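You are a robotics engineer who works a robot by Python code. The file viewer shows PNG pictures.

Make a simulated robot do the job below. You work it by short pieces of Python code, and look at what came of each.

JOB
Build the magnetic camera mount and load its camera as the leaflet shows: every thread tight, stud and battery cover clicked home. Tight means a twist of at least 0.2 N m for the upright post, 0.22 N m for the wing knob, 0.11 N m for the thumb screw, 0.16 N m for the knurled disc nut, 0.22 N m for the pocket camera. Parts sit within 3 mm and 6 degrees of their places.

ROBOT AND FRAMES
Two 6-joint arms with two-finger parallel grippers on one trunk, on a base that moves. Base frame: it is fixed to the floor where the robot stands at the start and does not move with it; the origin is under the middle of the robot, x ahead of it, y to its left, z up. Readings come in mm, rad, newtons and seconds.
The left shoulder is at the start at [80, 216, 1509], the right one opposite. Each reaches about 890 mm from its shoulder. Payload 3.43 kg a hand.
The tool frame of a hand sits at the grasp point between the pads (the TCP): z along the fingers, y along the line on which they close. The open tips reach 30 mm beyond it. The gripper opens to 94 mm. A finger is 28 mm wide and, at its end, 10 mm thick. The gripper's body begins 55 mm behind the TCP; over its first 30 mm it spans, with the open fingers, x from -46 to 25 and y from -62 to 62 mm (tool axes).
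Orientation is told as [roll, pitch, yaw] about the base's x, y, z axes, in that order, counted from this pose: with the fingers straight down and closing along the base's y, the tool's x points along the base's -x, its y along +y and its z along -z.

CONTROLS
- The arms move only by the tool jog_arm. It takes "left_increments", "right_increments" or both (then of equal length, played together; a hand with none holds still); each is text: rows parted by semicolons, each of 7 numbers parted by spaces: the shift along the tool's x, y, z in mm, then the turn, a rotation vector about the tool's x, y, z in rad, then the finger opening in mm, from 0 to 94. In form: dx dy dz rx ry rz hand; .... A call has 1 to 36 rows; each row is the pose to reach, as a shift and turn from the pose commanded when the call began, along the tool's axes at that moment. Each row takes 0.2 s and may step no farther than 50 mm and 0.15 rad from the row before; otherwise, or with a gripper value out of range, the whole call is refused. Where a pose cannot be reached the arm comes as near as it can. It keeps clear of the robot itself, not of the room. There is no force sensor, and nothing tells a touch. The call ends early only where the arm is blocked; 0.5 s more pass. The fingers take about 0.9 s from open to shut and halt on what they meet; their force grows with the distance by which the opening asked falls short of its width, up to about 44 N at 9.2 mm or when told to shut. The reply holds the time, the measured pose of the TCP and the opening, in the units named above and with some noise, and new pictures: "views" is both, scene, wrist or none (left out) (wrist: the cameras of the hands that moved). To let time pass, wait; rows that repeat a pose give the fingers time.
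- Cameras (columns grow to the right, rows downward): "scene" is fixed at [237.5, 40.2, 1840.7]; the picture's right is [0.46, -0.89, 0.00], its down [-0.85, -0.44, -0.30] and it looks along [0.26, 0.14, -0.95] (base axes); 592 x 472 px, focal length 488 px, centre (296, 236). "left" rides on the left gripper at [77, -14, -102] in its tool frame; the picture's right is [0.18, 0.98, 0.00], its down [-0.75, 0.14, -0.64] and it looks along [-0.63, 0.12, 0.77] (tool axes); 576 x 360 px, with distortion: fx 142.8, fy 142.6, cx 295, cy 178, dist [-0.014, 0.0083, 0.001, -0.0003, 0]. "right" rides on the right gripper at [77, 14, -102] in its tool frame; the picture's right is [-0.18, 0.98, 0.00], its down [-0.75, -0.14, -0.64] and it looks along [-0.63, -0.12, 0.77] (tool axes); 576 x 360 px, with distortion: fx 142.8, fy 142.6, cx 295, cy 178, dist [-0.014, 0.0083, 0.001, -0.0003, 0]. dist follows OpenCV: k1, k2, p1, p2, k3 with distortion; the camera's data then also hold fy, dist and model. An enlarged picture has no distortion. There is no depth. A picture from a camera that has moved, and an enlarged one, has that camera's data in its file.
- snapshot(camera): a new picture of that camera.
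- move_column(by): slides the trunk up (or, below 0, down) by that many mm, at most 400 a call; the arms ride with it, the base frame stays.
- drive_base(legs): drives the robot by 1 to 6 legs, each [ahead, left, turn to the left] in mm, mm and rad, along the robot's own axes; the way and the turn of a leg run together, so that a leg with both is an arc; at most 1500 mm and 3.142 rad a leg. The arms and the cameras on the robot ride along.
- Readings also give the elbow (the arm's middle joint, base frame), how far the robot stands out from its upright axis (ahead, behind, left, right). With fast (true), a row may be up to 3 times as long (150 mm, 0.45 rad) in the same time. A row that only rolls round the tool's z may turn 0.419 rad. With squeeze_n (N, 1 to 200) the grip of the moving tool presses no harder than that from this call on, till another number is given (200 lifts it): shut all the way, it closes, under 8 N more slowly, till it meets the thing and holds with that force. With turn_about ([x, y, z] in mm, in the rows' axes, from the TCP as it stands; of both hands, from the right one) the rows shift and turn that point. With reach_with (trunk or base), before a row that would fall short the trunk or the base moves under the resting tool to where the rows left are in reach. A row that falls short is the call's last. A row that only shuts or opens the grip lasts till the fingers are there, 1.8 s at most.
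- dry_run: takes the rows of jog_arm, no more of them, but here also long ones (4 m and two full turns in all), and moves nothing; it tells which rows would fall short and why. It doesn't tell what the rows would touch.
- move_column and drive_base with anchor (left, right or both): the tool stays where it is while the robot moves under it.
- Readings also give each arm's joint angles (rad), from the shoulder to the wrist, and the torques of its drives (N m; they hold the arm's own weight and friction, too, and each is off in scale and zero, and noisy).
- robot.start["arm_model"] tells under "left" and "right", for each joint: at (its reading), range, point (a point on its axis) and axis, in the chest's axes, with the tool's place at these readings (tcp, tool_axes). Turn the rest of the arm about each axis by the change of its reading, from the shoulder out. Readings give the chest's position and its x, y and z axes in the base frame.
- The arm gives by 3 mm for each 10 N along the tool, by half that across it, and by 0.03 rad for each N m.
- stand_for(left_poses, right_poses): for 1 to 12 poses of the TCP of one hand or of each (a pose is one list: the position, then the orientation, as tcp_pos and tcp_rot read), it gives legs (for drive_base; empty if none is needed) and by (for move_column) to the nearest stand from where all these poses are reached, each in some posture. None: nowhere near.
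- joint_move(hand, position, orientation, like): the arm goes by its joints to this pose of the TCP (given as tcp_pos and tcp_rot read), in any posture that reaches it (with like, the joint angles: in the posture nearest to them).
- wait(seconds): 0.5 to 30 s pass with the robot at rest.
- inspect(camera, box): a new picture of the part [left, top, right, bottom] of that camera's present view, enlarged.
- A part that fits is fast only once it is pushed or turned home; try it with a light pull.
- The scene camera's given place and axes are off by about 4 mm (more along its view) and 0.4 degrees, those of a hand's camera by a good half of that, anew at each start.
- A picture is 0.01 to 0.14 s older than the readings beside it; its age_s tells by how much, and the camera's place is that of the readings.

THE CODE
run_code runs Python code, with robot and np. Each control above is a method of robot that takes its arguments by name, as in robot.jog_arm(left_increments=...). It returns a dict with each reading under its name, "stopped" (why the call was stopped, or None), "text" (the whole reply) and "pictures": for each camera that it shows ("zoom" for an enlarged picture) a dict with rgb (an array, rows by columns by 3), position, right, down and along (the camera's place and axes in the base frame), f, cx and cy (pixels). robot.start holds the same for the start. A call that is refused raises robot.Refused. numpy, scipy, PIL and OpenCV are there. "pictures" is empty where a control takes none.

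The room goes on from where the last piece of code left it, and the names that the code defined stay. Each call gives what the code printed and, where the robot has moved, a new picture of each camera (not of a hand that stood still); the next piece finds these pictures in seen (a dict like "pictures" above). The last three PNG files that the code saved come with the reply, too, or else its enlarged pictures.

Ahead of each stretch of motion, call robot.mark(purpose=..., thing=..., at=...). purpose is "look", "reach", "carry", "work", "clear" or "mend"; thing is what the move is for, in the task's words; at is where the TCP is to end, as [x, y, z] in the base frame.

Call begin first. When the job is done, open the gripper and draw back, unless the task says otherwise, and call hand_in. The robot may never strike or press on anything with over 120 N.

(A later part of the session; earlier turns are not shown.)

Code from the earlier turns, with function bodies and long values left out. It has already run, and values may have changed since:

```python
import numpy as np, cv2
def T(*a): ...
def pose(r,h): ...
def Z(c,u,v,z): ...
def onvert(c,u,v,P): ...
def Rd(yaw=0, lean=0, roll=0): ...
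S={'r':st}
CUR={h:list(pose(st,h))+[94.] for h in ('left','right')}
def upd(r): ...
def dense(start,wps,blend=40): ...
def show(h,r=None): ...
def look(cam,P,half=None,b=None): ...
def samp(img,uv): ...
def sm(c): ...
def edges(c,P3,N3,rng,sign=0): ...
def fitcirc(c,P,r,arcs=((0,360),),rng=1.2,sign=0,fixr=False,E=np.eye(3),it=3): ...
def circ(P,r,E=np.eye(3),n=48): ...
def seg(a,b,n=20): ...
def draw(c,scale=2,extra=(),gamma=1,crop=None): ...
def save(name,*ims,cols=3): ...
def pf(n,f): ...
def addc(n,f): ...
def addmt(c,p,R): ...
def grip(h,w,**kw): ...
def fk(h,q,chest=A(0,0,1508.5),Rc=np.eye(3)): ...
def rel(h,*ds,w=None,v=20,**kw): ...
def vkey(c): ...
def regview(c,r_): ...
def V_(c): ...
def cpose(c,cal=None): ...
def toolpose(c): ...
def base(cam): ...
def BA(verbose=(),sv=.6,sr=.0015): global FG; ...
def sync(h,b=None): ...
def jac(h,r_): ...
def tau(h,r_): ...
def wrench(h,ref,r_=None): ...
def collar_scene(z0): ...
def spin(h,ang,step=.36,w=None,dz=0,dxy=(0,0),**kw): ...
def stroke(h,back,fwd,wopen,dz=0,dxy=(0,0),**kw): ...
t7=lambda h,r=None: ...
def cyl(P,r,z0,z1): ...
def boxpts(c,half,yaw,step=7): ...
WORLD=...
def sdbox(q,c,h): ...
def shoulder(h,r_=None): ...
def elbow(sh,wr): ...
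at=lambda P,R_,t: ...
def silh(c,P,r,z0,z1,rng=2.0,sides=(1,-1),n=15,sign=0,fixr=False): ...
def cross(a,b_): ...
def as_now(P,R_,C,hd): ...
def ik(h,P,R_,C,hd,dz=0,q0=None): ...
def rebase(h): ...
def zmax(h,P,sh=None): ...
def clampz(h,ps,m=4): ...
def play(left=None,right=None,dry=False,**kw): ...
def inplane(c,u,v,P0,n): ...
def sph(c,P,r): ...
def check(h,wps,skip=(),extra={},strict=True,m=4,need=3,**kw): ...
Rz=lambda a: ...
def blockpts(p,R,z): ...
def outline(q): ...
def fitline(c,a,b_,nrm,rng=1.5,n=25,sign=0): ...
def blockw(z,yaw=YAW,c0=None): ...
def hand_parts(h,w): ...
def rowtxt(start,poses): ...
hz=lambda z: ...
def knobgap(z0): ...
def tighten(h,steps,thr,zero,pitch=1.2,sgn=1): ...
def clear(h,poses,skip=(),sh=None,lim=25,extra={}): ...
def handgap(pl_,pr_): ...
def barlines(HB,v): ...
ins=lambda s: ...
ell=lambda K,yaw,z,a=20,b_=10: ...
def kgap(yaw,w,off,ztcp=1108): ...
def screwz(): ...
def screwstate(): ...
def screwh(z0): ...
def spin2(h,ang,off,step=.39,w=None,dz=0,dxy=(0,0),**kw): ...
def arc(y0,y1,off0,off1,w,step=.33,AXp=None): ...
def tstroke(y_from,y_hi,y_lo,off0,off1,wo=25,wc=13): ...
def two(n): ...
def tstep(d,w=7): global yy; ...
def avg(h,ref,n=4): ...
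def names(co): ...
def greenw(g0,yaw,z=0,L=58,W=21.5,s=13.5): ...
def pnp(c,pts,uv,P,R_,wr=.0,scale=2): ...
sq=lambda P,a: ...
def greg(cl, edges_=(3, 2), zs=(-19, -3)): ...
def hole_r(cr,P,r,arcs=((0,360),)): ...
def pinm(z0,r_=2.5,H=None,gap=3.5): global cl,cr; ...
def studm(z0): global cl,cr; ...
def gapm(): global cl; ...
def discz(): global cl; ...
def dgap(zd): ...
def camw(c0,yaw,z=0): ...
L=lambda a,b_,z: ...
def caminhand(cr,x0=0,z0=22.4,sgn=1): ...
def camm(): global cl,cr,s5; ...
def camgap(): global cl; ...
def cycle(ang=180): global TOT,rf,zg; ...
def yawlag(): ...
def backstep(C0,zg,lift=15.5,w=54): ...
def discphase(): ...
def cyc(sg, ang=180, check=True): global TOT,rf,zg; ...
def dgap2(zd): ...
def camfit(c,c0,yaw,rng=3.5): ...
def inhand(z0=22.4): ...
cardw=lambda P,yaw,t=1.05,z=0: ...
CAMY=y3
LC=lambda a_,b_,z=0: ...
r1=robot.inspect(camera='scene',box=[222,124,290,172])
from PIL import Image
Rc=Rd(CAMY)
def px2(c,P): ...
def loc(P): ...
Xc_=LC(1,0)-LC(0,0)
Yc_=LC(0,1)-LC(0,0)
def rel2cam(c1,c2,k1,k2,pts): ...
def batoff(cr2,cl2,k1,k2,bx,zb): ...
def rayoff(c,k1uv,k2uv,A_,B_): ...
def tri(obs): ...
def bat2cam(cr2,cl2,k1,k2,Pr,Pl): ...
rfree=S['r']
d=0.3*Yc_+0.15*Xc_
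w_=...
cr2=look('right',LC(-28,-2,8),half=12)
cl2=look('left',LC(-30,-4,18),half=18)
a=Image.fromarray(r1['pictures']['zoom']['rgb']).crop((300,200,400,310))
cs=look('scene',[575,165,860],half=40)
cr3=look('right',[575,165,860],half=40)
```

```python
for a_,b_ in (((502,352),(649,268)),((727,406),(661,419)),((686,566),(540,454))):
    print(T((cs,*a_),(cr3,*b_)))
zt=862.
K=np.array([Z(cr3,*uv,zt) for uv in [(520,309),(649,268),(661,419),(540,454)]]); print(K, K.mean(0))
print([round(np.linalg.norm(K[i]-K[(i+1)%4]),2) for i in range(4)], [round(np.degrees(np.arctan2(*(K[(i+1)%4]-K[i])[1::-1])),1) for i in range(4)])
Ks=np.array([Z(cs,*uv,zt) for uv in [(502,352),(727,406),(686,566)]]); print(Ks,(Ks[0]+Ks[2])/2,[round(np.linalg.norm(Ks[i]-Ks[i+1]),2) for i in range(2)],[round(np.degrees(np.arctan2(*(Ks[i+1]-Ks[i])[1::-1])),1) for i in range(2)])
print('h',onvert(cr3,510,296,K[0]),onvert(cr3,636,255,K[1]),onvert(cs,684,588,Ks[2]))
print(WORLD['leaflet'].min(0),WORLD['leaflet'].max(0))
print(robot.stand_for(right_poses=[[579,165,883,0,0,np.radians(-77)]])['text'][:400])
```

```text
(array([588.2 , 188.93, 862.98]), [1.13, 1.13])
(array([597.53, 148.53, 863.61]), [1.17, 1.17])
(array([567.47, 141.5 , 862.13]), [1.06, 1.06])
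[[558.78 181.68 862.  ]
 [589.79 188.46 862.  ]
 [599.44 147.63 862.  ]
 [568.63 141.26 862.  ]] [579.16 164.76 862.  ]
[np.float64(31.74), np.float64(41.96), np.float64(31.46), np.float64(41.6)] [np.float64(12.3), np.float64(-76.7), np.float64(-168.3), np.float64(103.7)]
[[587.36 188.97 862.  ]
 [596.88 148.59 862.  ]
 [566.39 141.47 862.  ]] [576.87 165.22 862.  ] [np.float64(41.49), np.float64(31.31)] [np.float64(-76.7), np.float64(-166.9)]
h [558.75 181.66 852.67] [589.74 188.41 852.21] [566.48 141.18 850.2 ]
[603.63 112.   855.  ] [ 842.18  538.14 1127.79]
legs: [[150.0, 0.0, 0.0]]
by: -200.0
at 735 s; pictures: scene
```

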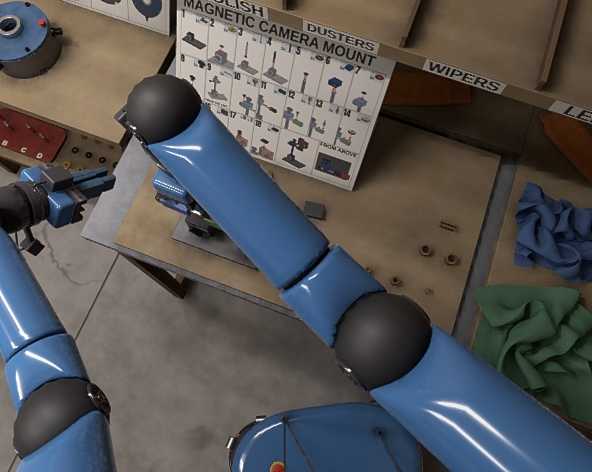

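```python
WORLD['bat2on']=cyl(LC(-33,-4,0),7,1155,1161)
Rv=Rd(-76.9)
p0=CUR['right'][0].copy()
hv=np.array([580.2,164.6,1094.])
wps=[(p0+[0,0,15],Rc,28,8),(p0+[70,-30,15],Rd(-82),40,40),(hv,Rv,46)]
rows=check('right',wps,skip=(),strict=False)
for p,R_,w in rows: print(np.round(p,1),round(w), end=' ')
print(play(right=list(rows)+[(hv+[0,0,-26],Rv,46)],dry=True)['text'][:300])
sv=CUR['right']; CUR['right']=[hv.copy(),Rv,46]
print(clear('right',[(hv+[0,0,-z_],Rv,46) for z_ in np.arange(0,212,6)],()))
CUR['right']=sv
```

```text
clearance (34 rows): {('camon', 'finger'): (10.8, 0), ('cardon', 'finger'): (5.9, 0), ('bat1on', 'finger'): (8.0, 0), ('bat2on', 'finger'): (7.2, 0)}
every row is in reach
[ 422.9  274.2 1207. ] 29 [ 458.2  258.9 1206.6] 35 [ 490.2  241.  1195.5] 40 [ 514.   222.1 1172.2] 42 [ 535.7  203.3 1146.5] 43 [ 557.4  184.4 1120.9] 45 [ 573.7  170.3 1101.7] 46 [ 580.2  164.6 1094. ] 46 every row is in reach
every row is in reach
clearance (36 rows): {('cover', 'finger'): (2.0, 34)}
2.0
at 735 s; pictures: scene
```

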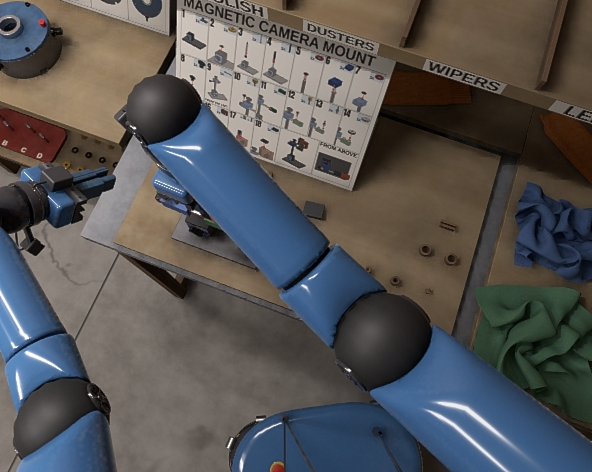

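```python
robot.mark(purpose='reach',thing='battery cover',at=[577.5,165,884])
r=play(right=[(p0+[0,0,8],Rc,27)]+list(rows))
show('right')
cz0=S['r']['chest position'][2]
r=robot.move_column(by=-190,anchor='left'); upd(r)
print(r['stopped'], r['chest position'], r['left_tcp_pos'], r['right_tcp_pos'], r['left_elbow'])
CUR['right'][0]=CUR['right'][0]+[0,0,r['chest position'][2]-cz0]
show('right'); show('left'); rfree=S['r']
cr3=look('right',[577.5,165,860],half=40); save('a.png',draw(cr3,scale=2,gamma=0.55))
```

```text
right t 737.7 pos [ 578.3  164.2 1096.5] err [-1.9 -0.4  2.5] rot err deg [ 0.06  0.01 -0.45] w 45.4 
  q [-0.328, 0.85, 0.0, 0.859, 0.002, -1.705, 2.286] tau [0.14, 24.51, 0.48, 5.14, -0.14, 0.22, -0.1] chest z 1506.7
None [23.8, -202.5, 1318.3] [374.8, 489.7, 1070.5] [577.9, 164.0, 906.8] [90.0, 266.5, 1080.6]
right t 741.1 pos [577.9 164.  906.8] err [-2.3 -0.6  1.2] rot err deg [ 0.06  0.01 -0.45] w 45.4 
  q [-0.328, 0.85, 0.0, 0.853, 0.002, -1.702, 2.286] tau [0.54, 25.42, 0.37, 4.83, -0.03, 0.41, -0.14] chest z 1318.3
left t 741.1 pos [ 374.8  489.7 1070.5] err [-0.3  0.1  1.2] rot err deg [-0.05 -0.05 -0.04] w 9.7 
  q [0.496, 0.757, 0.0, 1.319, 0.871, -1.749, -1.058] tau [-0.55, 17.93, 0.44, 6.46, 0.83, 0.3, -0.05] chest z 1318.3
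at 741 s; pictures: scene, right, a.png
```

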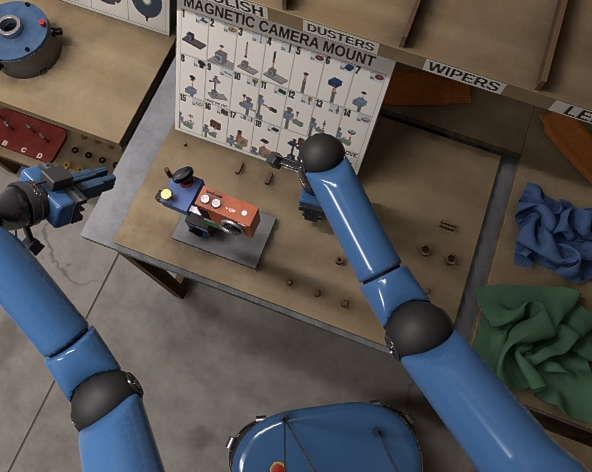

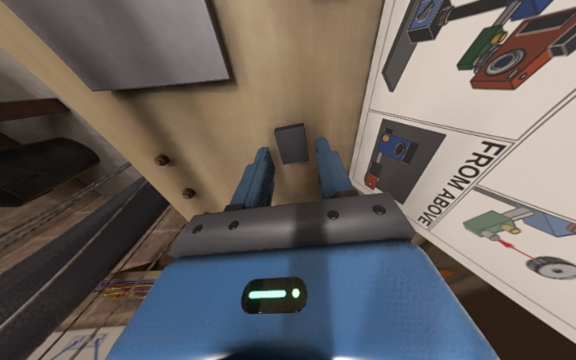

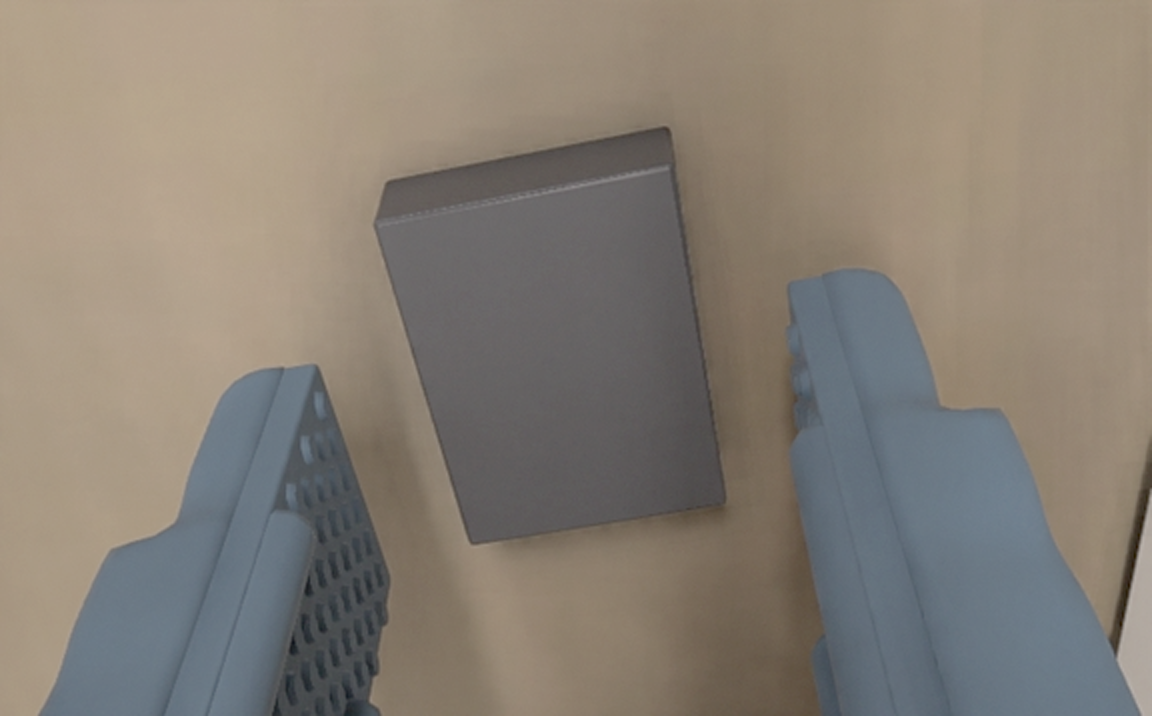

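```python
tp=toolpose(cr3)
for zt in (861,862,863):
    K=np.array([Z(cr3,*uv,zt) for uv in [(373.5,224),(675,165),(727,505),(470,546)]])
    print(zt,np.round(K.mean(0),2),[round(float(np.linalg.norm(K[i]-K[(i+1)%4])),2) for i in range(4)], [round(float(np.degrees(np.arctan2(*(K[(i+1)%4]-K[i])[1::-1]))),1) for i in range(4)],'bottom',round(onvert(cr3,386,181,K[0])[2],1),round(onvert(cr3,670,125,K[1])[2],1),'tool',np.round(tp[1].T@(K.mean(0)-tp[0]),2))
a=robot.inspect(camera='right',box=[345,130,441,200])['pictures']['zoom']['rgb']; b=robot.inspect(camera='right',box=[450,10,576,100])['pictures']['zoom']['rgb']
Image.fromarray(a).resize((a.shape[1]*2,a.shape[0]*2),Image.LANCZOS).save('a.png'); Image.fromarray(b).resize((b.shape[1]*2,b.shape[0]*2),Image.LANCZOS).save('b.png')
```

```text
861 [576.45 163.55 861.  ] [32.13, 42.04, 32.07, 41.85] [13.2, -77.0, -167.1, 103.1] bottom 848.9 849.0 tool [-0.02 -1.38 45.57]
862 [576.45 164.08 862.  ] [31.91, 41.75, 31.85, 41.56] [13.2, -77.0, -167.1, 103.1] bottom 849.9 850.1 tool [ 0.5  -1.27 44.57]
863 [576.45 164.61 863.  ] [31.69, 41.46, 31.63, 41.27] [13.2, -77.0, -167.1, 103.1] bottom 851.0 851.2 tool [ 1.01 -1.16 43.57]
at 741 s; pictures: a.png, b.png
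```

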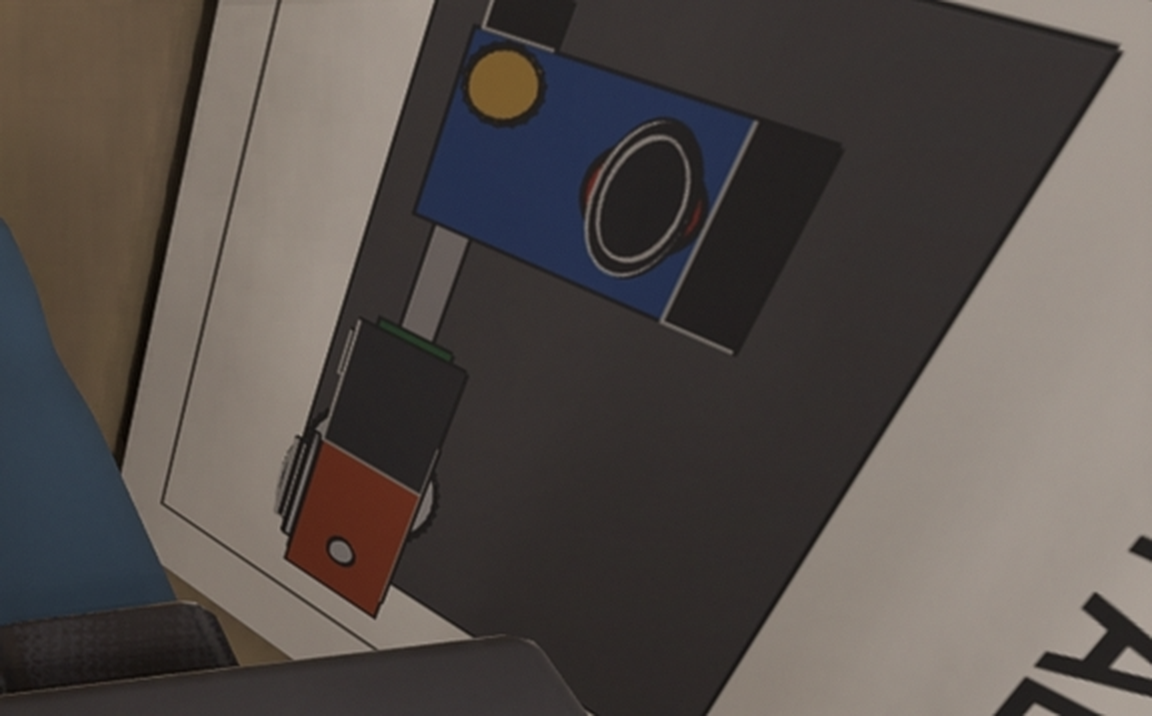

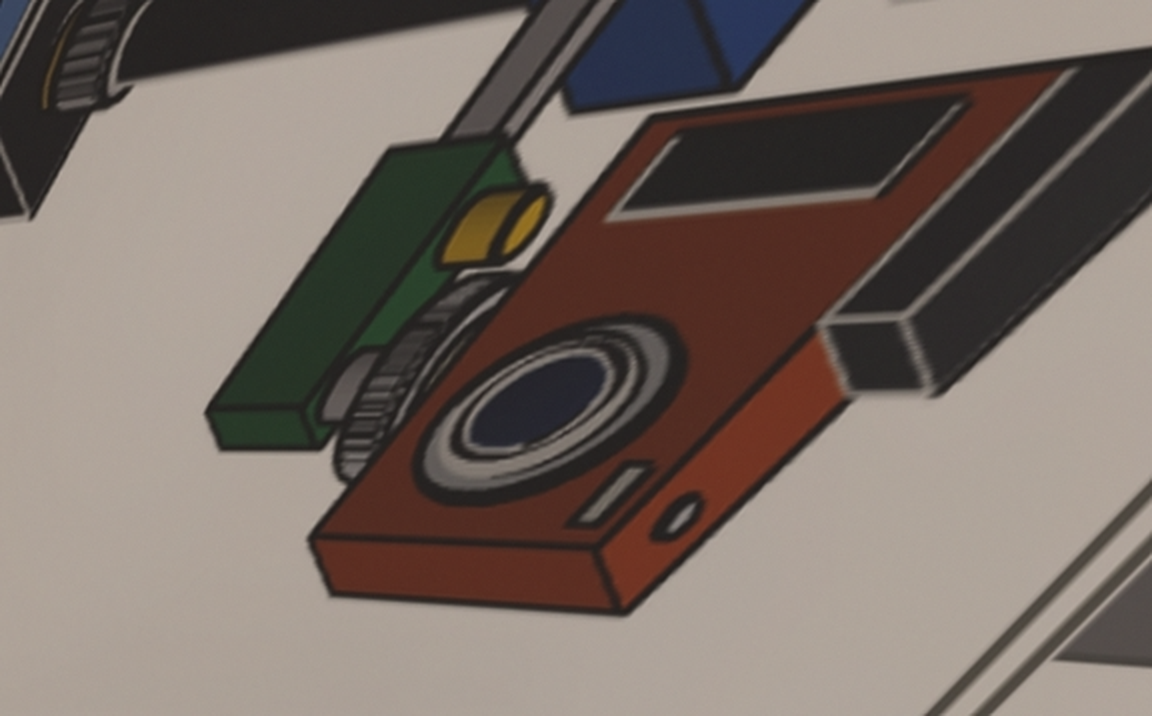

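```python
d=Rv@np.array([0.2,-1.2,0])
r=rel('right',d+[0,0,-10],d+[0,0,-23],v=8,w=42)
show('right'); print(wrench('right',rfree)); rfree=S['r']
cr3=look('right',[576.5,164,860],half=36); save('a.png',draw(cr3,scale=2,gamma=0.55))
```

```text
right t 742.2 pos [576.9 165.3 884.6] err [-2.09  0.78  2.  ] rot err deg [ 0.06  0.01 -0.45] w 42.6 
  q [-0.33, 0.852, 0.0, 0.778, 0.002, -1.63, 2.288] tau [0.65, 25.06, 0.08, 4.92, 0.07, 0.27, -0.11] chest z 1318.3
[-1.13 -1.75  0.55  0.31 -0.07 -0.03]
at 742 s; pictures: scene, right, a.png
```

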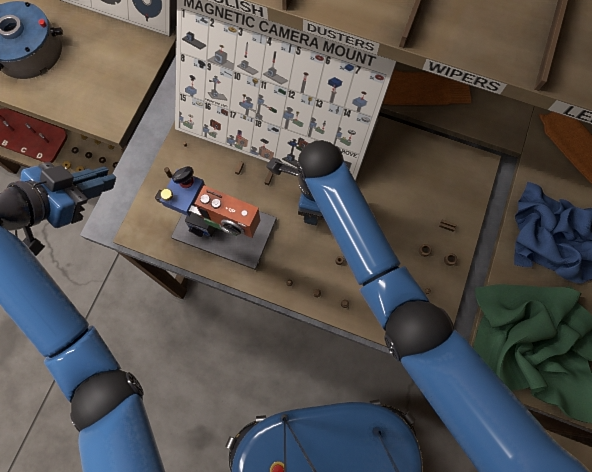

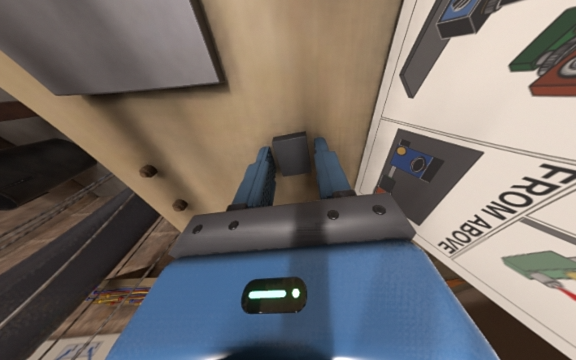

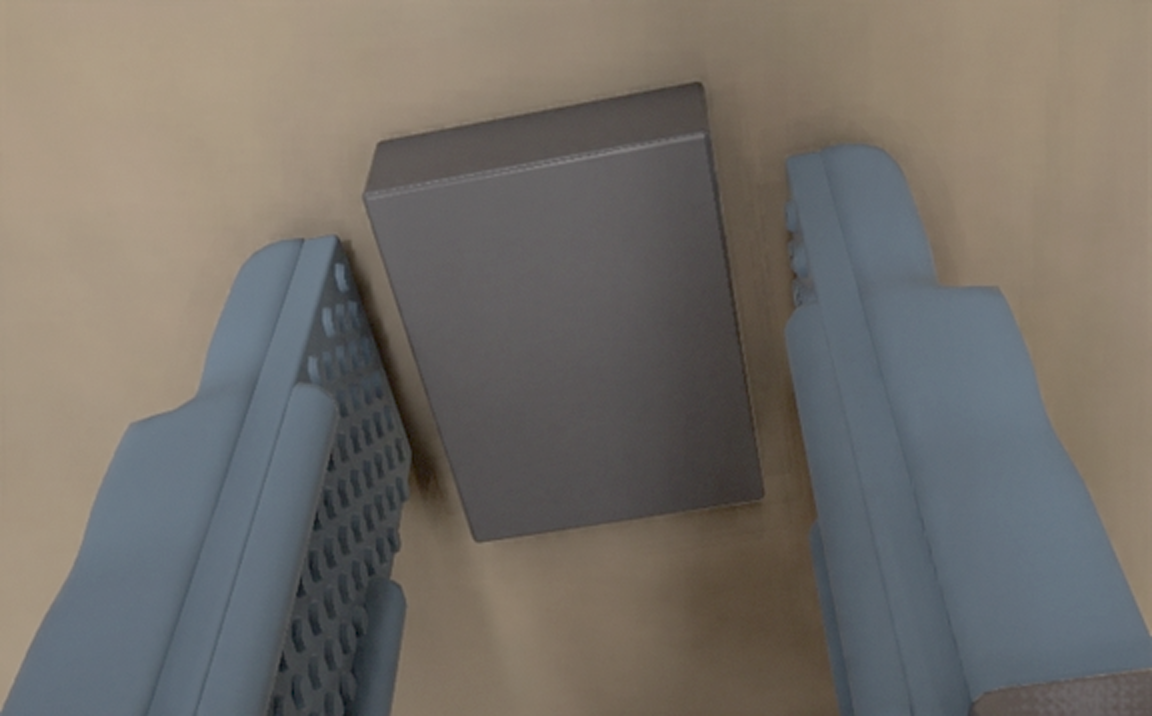

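```python
tp=toolpose(cr3)
for zt in (861,862):
    K=np.array([Z(cr3,*uv,zt) for uv in [(362.5,195),(710,131),(766,499),(476,544)]])
    print(zt,np.round(K.mean(0),2),[round(float(np.linalg.norm(K[i]-K[(i+1)%4])),2) for i in range(4)],'bottom',round(onvert(cr3,378,141,K[0])[2],1),round(onvert(cr3,703,81,K[1])[2],1),'tool',np.round(tp[1].T@(K.mean(0)-tp[0]),2))
r=grip('right',22); show('right'); print(wrench('right',rfree))
cr3=look('right',[576.5,164,860],half=36); save('a.png',draw(cr3,scale=2,gamma=0.55))
```

```text
861 [576.53 164.26 861.  ] [32.25, 42.23, 32.21, 42.36] bottom 849.1 849.5 tool [-0.74 -0.5  23.31]
862 [576.52 164.89 862.  ] [31.99, 41.89, 31.95, 42.02] bottom 850.2 850.6 tool [-0.13 -0.37 22.31]
right t 743.0 pos [576.8 165.5 884.3] err [-2.19  0.98  1.7 ] rot err deg [ 0.06  0.01 -0.45] w 31.0 
  q [-0.33, 0.852, 0.0, 0.777, 0.002, -1.628, 2.288] tau [0.7, 25.39, 0.18, 4.72, 0.07, 0.3, -0.13] chest z 1318.3
[ 1.3   1.59 -0.46 -0.3   0.25  0.02]
at 743 s; pictures: scene, right, a.png
```

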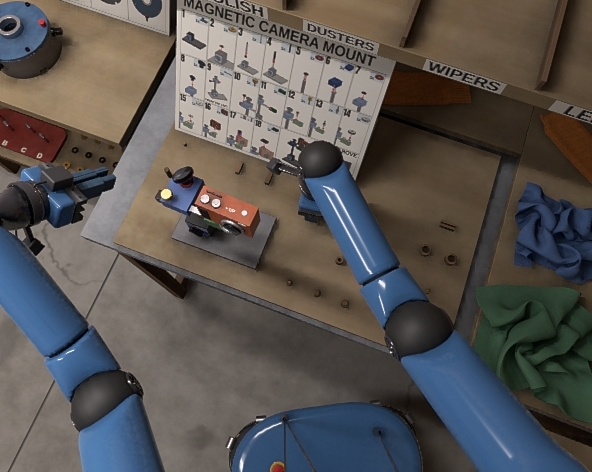

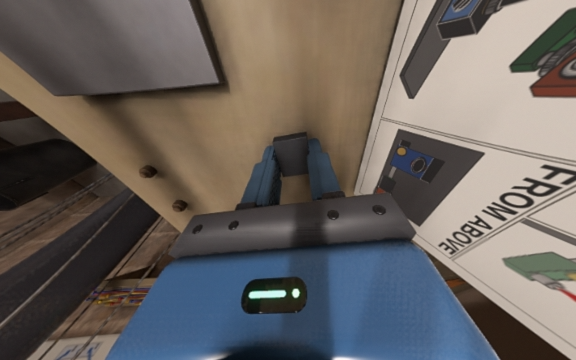

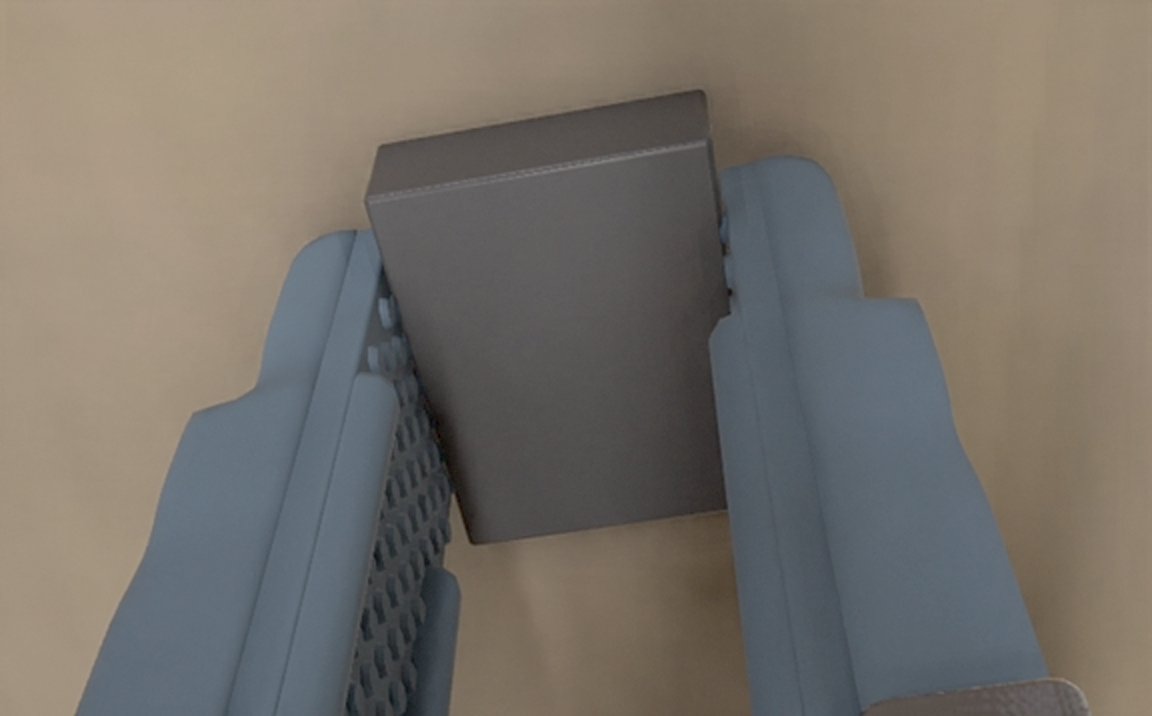

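```python
robot.mark(purpose='carry',thing='battery cover',at=[417.7,269,1189])
WORLD.pop('cover',None)
cz0=S['r']['chest position'][2]; up=S['r']['trunk travel left (down, up)'][1]; print(up)
r=robot.move_column(by=float(min(190,up)),anchor='left'); upd(r)
print(r['stopped'], r['chest position'], r['left_tcp_pos'], r['right_tcp_pos'])
CUR['right'][0]=CUR['right'][0]+[0,0,r['chest position'][2]-cz0]
show('right'); show('left')
p0=CUR['right'][0].copy()
hov=np.array([419.2,269.8,1196.])
wps=[(np.array([490,250,1212]),Rc,22,40),(hov+[10,-1,10],Rc,22,8),(hov,Rc,22)]
rows=check('right',wps,skip=(),strict=False)
for p,R_,w in rows: print(np.round(p,1), round(zmax('right',p)), 'bottom local',np.round(loc(p+[-1.5,0.5,2-33.5]),1))
```

```text
190.0
None [24.5, -201.1, 1506.7] [376.2, 490.6, 1070.6] [575.6, 164.4, 1073.9]
right t 746.4 pos [ 575.6  164.4 1073.9] err [-3.39 -0.12  2.9 ] rot err deg [ 0.06  0.01 -0.45] w 31.1 
  q [-0.33, 0.852, 0.0, 0.78, 0.002, -1.63, 2.29] tau [0.47, 24.92, 0.28, 4.91, 0.01, 0.17, -0.2] chest z 1506.7
left t 746.4 pos [ 376.2  490.6 1070.6] err [1.1 1.  1.3] rot err deg [-0.05 -0.05 -0.04] w 9.7 
  q [0.496, 0.677, 0.0, 0.86, 0.871, -1.398, -1.466] tau [-0.62, 17.16, 0.59, 7.18, 0.88, -0.16, 0.02] chest z 1506.7
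clearance (34 rows): {('camon', 'finger'): (10.5, 33), ('cardon', 'finger'): (6.4, 33), ('bat1on', 'finger'): (5.0, 33), ('bat2on', 'finger'): (5.0, 33)}
every row is in reach
[ 568.7  174.4 1087.2] 1221 bottom local [ 80.6 142.2 -99. ]
[ 550.1  192.2 1116.7] 1229 bottom local [ 61.4 125.  -69.5]
[ 531.5  210.1 1146.2] 1239 bottom local [ 42.2 107.7 -40. ]
[ 512.9  228.  1175.7] 1253 bottom local [ 23.   90.4 -10.5]
[ 490.3  246.  1201.9] 1267 bottom local [ 3.5 69.2 15.7]
[ 455.5  260.7 1208.6] 1265 bottom local [-13.7  35.6  22.4]
[ 427.8  268.8 1203.9] 1259 bottom local [-23.8   8.6  17.7]
[ 419.2  269.8 1196. ] 1255 bottom local [-25.5   0.1   9.8]
at 746 s; pictures: scene, right
```

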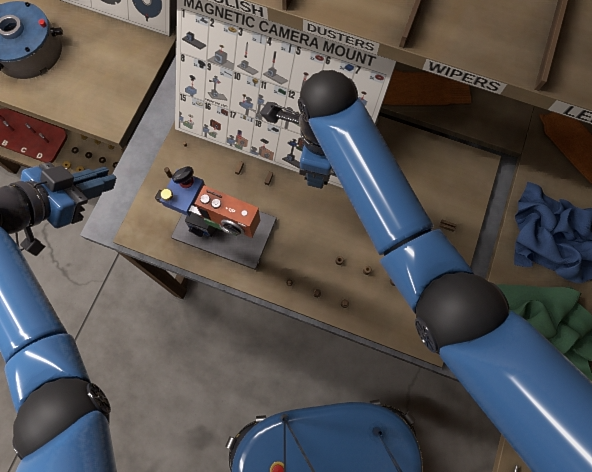

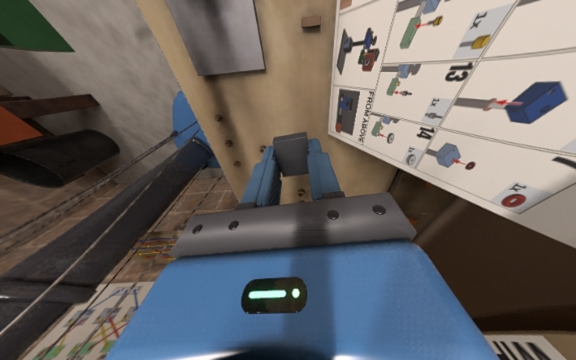

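```python
r=play(right=rows)
show('right'); rfree=S['r']
cr2=look('right',LC(-34,0,10),half=30); cl2=look('left',LC(-30,-4,10),half=18); cs2=look('scene',LC(-24,-4,10),half=40)
save('a.png',draw(cr2,scale=2,gamma=0.6)); save('b.png',draw(cl2,scale=2,gamma=0.5)); save('c.png',draw(cs2,scale=2,gamma=0.6))
```

```text
right t 748.5 pos [ 418.9  269.7 1199.8] err [-0.3 -0.1  3.8] rot err deg [ 0.11  0.12 -0.26] w 31.1 
  q [-0.634, 0.99, 0.0, 0.902, 0.002, -1.89, 2.744] tau [0.97, 26.63, 0.39, 5.02, 0.1, 0.33, -0.12] chest z 1506.7
at 748 s; pictures: scene, right, a.png, b.png, c.png
```

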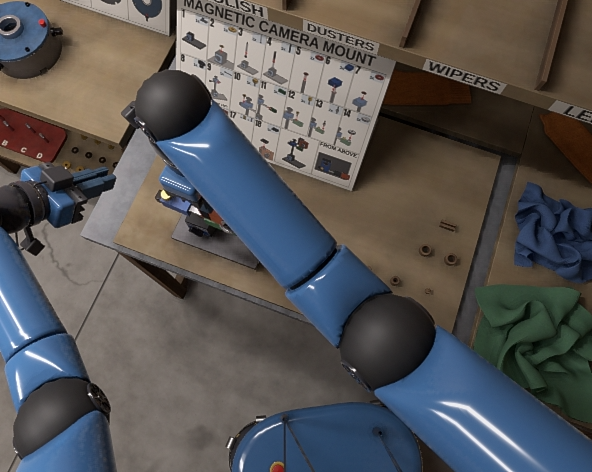

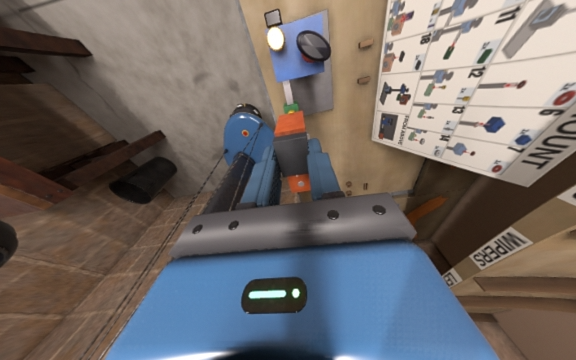

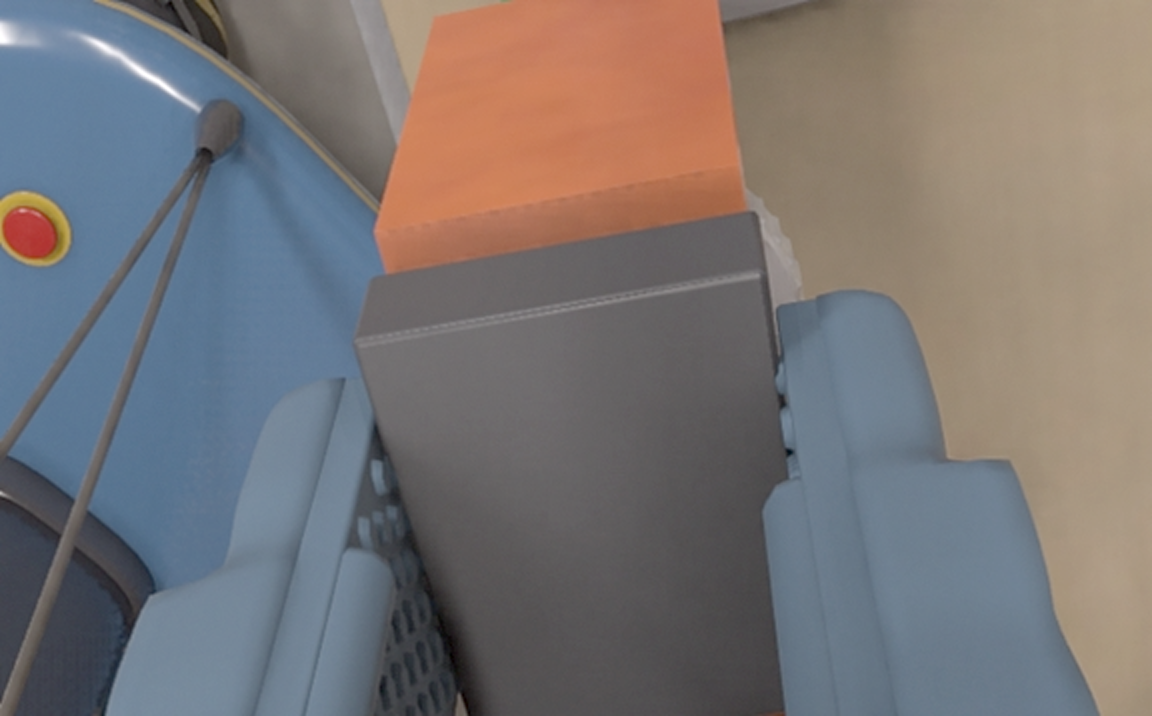

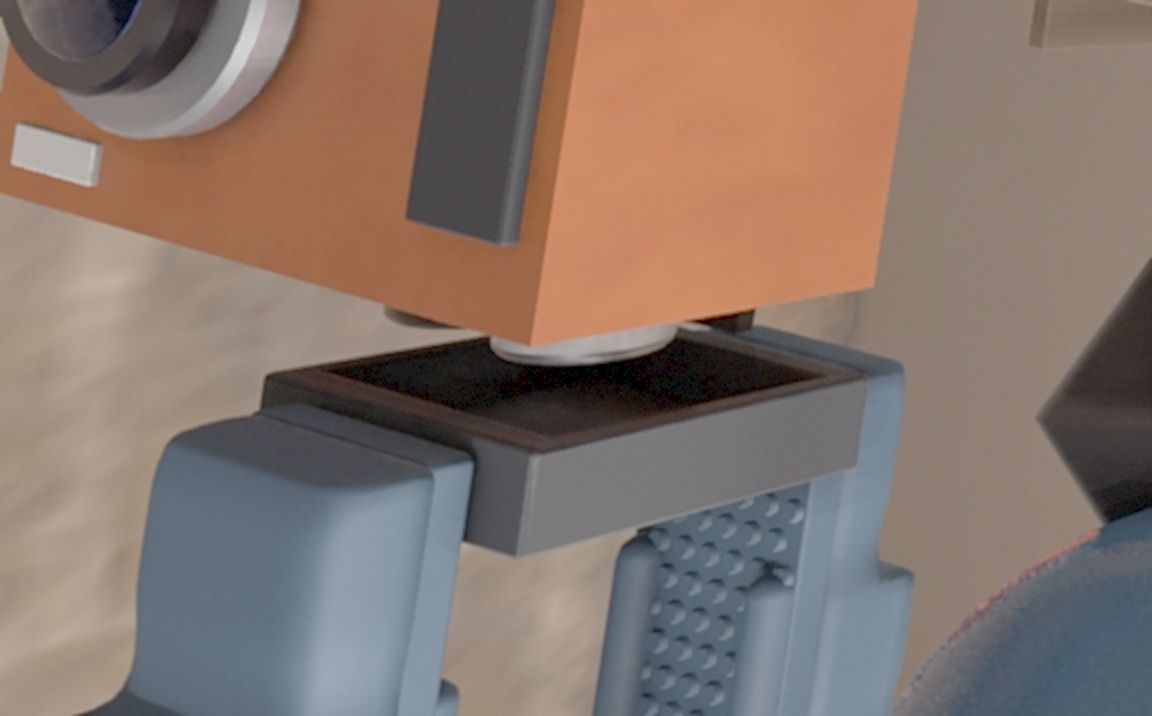

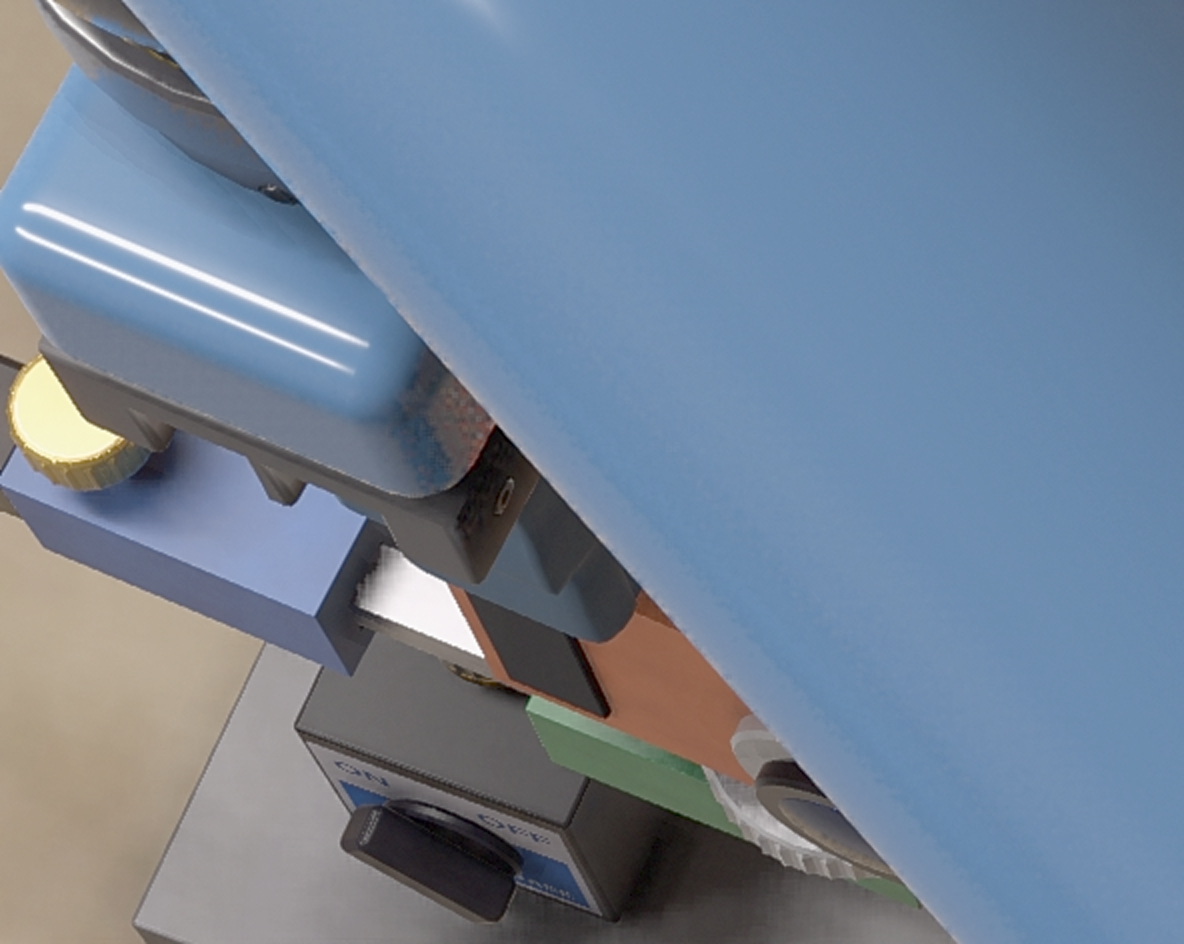

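```python
o=rel2cam(cr2,cl2,((374,232),(530,346)),((742,163),(873,287)),[((370,278),(531,456)),((757,210),(866,379)),((352,343),(517,557)),((766,272),(856,466))])
A_=T((cr2,374,232),(cl2,530,346))[0]; Bc=T((cr2,370,278),(cl2,531,456))[0]
Pf=inplane(cl2,265,377,Bc,Yc_); d=Pf-Bc; print('far corner rel',np.round([d@Xc_,d@Yc_,d[2]],2))
Pc=inplane(cl2,0,193,A_,Yc_); d=Pc-A_; print('camera top edge rel',np.round([d@Xc_,d@Yc_,d[2]],2))
```

```text
corners [ 400.73  289.12 1156.83] [ 432.74  291.52 1157.02] 1.003
[-45.74 -14.88  11.75] [0.05, 0.05]
[-45.44  16.62  11.66] [0.04, 0.04]
[-45.55 -14.87  22.73] [0.15, 0.15]
[-45.32  16.78  22.74] [0.18, 0.18]
far corner rel [41.56 -0.    0.09]
camera top edge rel [86.53  0.   -0.69]
at 748 s; pictures: none, as the robot has not moved
```

```python
p0=CUR['right'][0].copy(); Rc2=Rd(CAMY+0.35)
d=0.5*Xc_-0.5*Yc_
r=play(right=[(p0+d+[0,0,-3],Rc2,22),(p0+d+[0,0,-6],Rc2,22),(p0+d+[0,0,-9],Rc2,22)])
show('right'); print(wrench('right',rfree)); rfree=S['r']
cr2=look('right',LC(-34,0,10),half=30); cl2=look('left',LC(-30,-4,10),half=18)
save('a.png',draw(cr2,scale=2,gamma=0.6)); save('b.png',draw(cl2,scale=2,gamma=0.5))
```

```text
right t 749.4 pos [ 417.5  269.5 1194.2] err [-1.24  0.24  7.2 ] rot err deg [ 0.11  0.01 -0.61] w 31.1 
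  q [-0.634, 0.986, 0.0, 0.887, 0.0, -1.873, 2.744] tau [-0.78, 20.98, 0.23, 2.98, -0.02, 0.81, -0.05] chest z 1508.3
[-3.21 -0.73 -9.02  0.57 -0.9  -0.07]
at 749 s; pictures: scene, right, a.png, b.png
```

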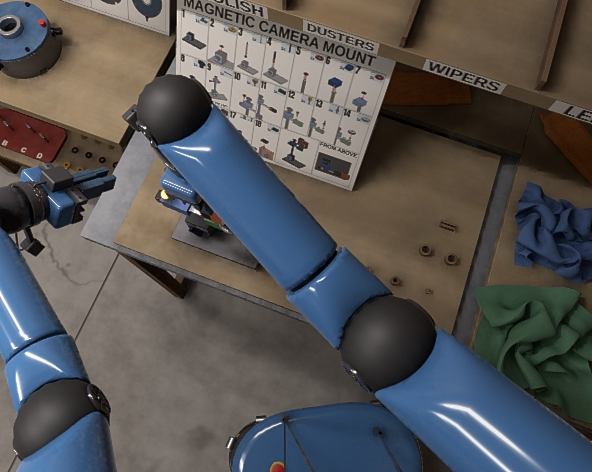

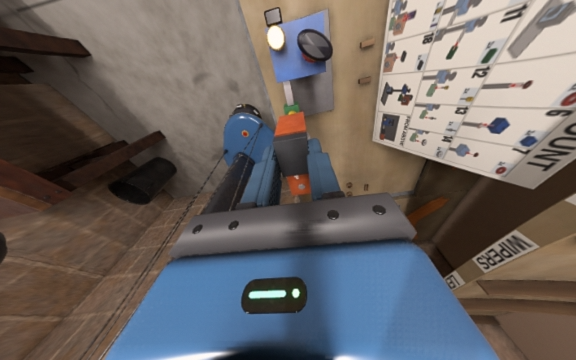

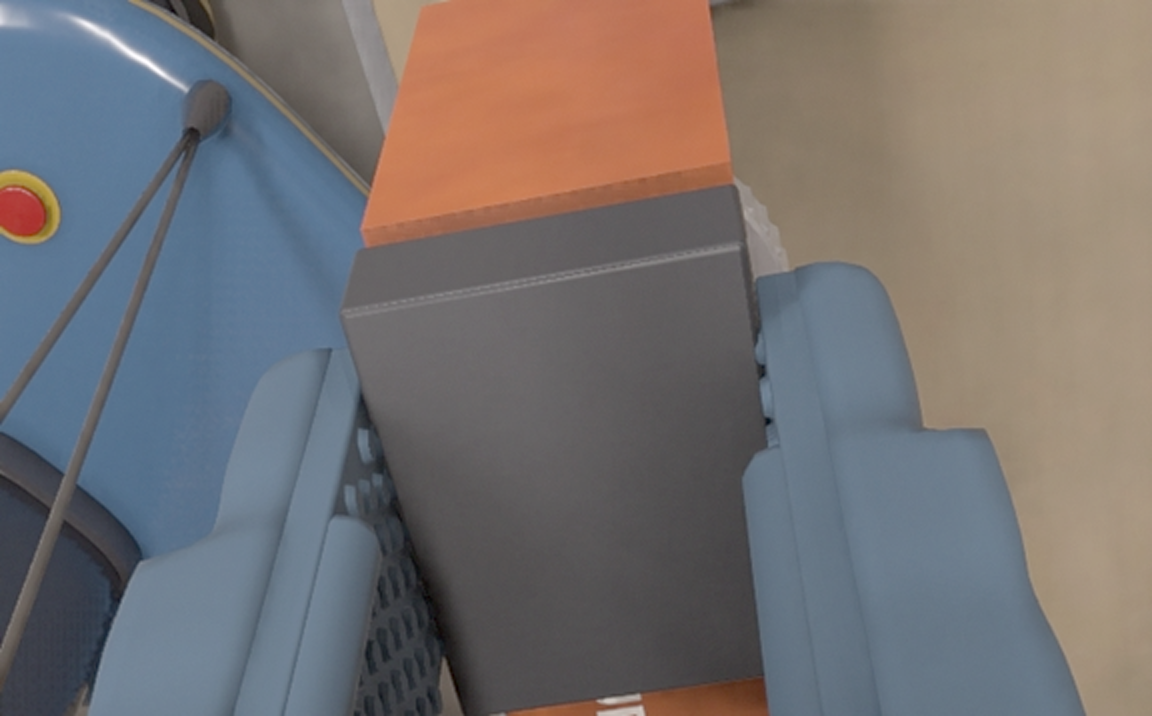

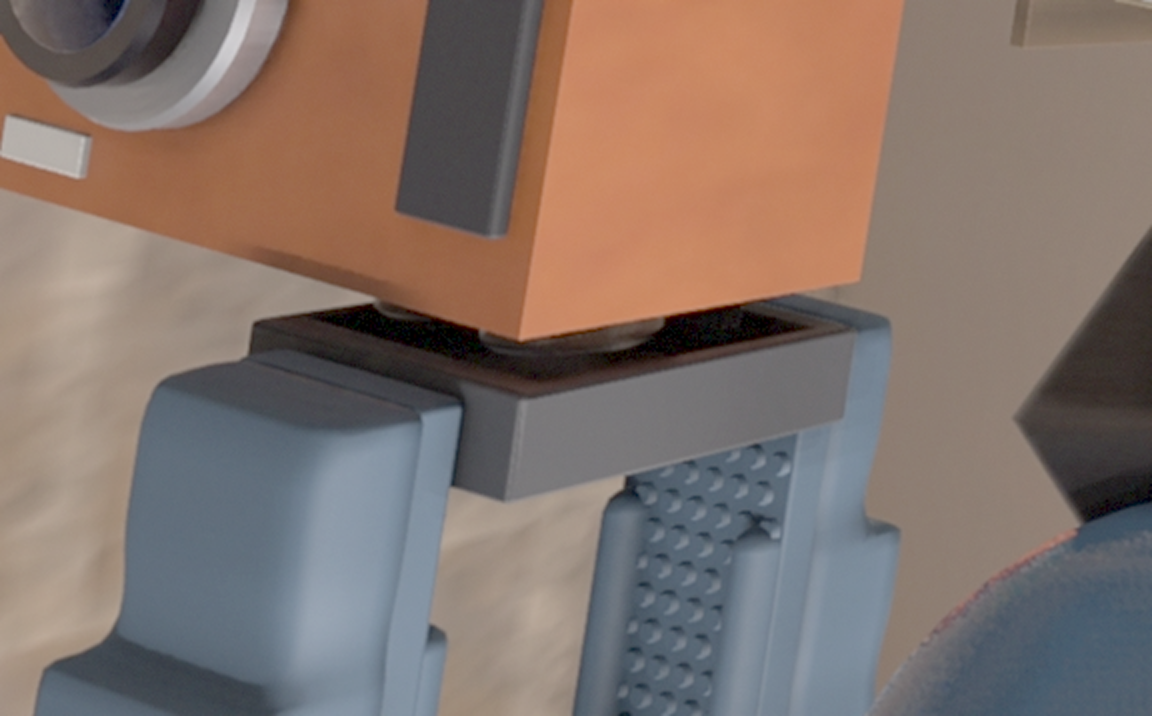

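```python
o=rel2cam(cr2,cl2,((361,231),(520,340)),((730,161),(860,280)),[((357,249),(517,400)),((736,183),(852,329)),((340,313),(504,501)),((745,243),(843,418))])
A_=T((cr2,361,231),(cl2,520,340))[0]; B_=T((cr2,730,161),(cl2,860,280))[0]; m=(A_+B_)/2
Bc=T((cr2,357,249),(cl2,517,400))[0]
def lc2(P): d=P-m; return np.round([d@Xc_-45,d@Yc_,d[2]],2)
print('rim pts in rim plane')
for uv in [(517,400),(852,329),(253,322),(537,381),(804,327),(317,317)]:
    print(uv,lc2(Z(cl2,*uv,Bc[2])))
print('far corner',lc2(inplane(cl2,253,322,Bc,Yc_)))
cl3=look('left',LC(-30,-4,6),half=10)
im=cl3['rgb'] if isinstance(cl3,dict) else cl3[0]['rgb']
g_=np.clip((im.astype(float)/90),0,1)**0.6*255
Image.fromarray(g_.astype(np.uint8)).crop((100,100,476,260)).resize((1880,800),Image.BICUBIC).save('a.png')
```

```text
corners [ 399.96  288.29 1156.18] [ 431.81  290.72 1156.19] 0.9981
[-45.79 -15.62   6.18] [0.31, 0.31]
[-45.38  15.96   6.01] [0.24, 0.24]
[-45.58 -15.57  17.17] [0.08, 0.08]
[-45.42  16.12  17.3 ] [0.02, 0.02]
rim pts in rim plane
(517, 400) [-45.97 -16.05   6.18]
(852, 329) [-44.94  15.98   6.18]
(253, 322) [ -4.34 -15.76   6.18]
(537, 381) [-41.36 -11.91   6.18]
(804, 327) [-40.83  13.5    6.18]
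(317, 317) [ -6.13 -11.66   6.18]
far corner [ -4.06 -15.62   6.27]
at 749 s; pictures: a.png
```

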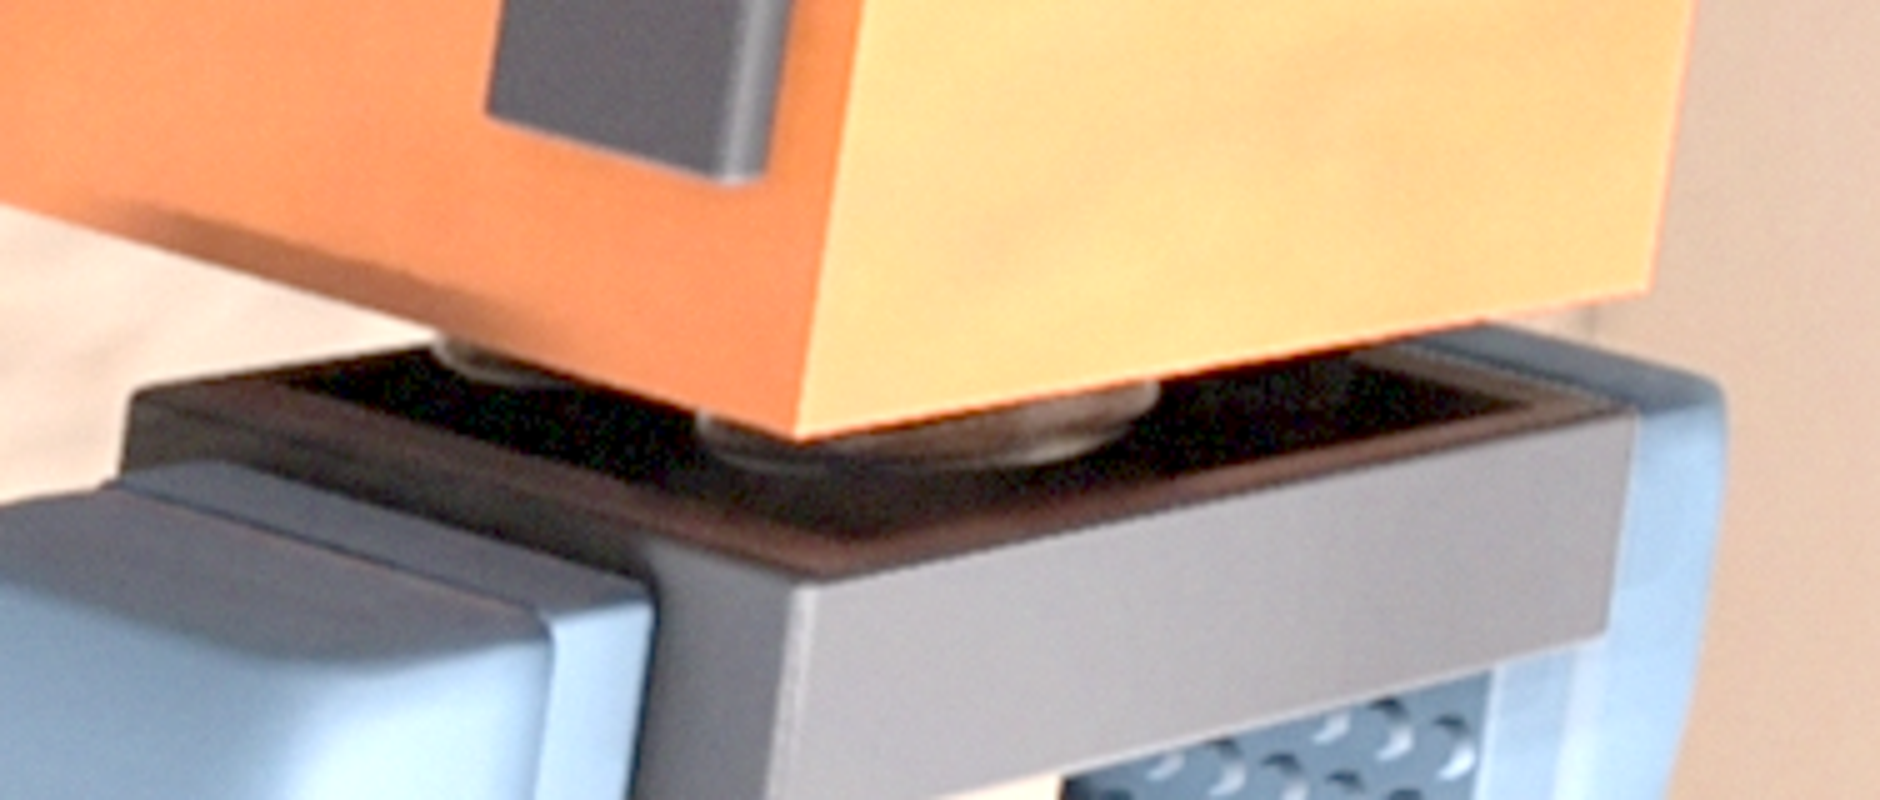

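```python
robot.mark(purpose='work',thing='battery cover',at=[417.7,269,1188])
rfree=dict(rfree); rfree['right_joint torques']=[0.5,26.6,0.35,4.85,0.0,0.35,-0.14]
print(wrench('right',rfree))
p0=CUR['right'][0].copy()
d=0.7*Xc_
r=play(right=[(p0+d+[0,0,-0.5],Rc2,22),(p0+d+[0,0,-1.7],Rc2,22),(p0+d+[0,0,-3],Rc2,22)])
show('right'); print(wrench('right',rfree))
cr2=look('right',LC(-34,0,10),half=30); cl2=look('left',LC(-30,-4,10),half=18)
save('a.png',draw(cr2,scale=2,gamma=0.6)); save('b.png',draw(cl2,scale=2,gamma=0.5))
```

```text
[-2.84 -1.79 -8.73  0.81 -0.72 -0.09]
right t 750.3 pos [ 416.4  268.3 1193.1] err [-2.39 -0.27  9.1 ] rot err deg [ 0.01 -0.17 -0.5 ] w 31.1 
  q [-0.635, 0.988, 0.0, 0.885, 0.0, -1.873, 2.745] tau [0.06, 18.57, 0.53, 2.61, 0.11, 0.6, -0.1] chest z 1507.5
[ -3.2   -7.14 -10.97   1.74  -0.62  -0.04]
at 750 s; pictures: scene, a.png, b.png
```

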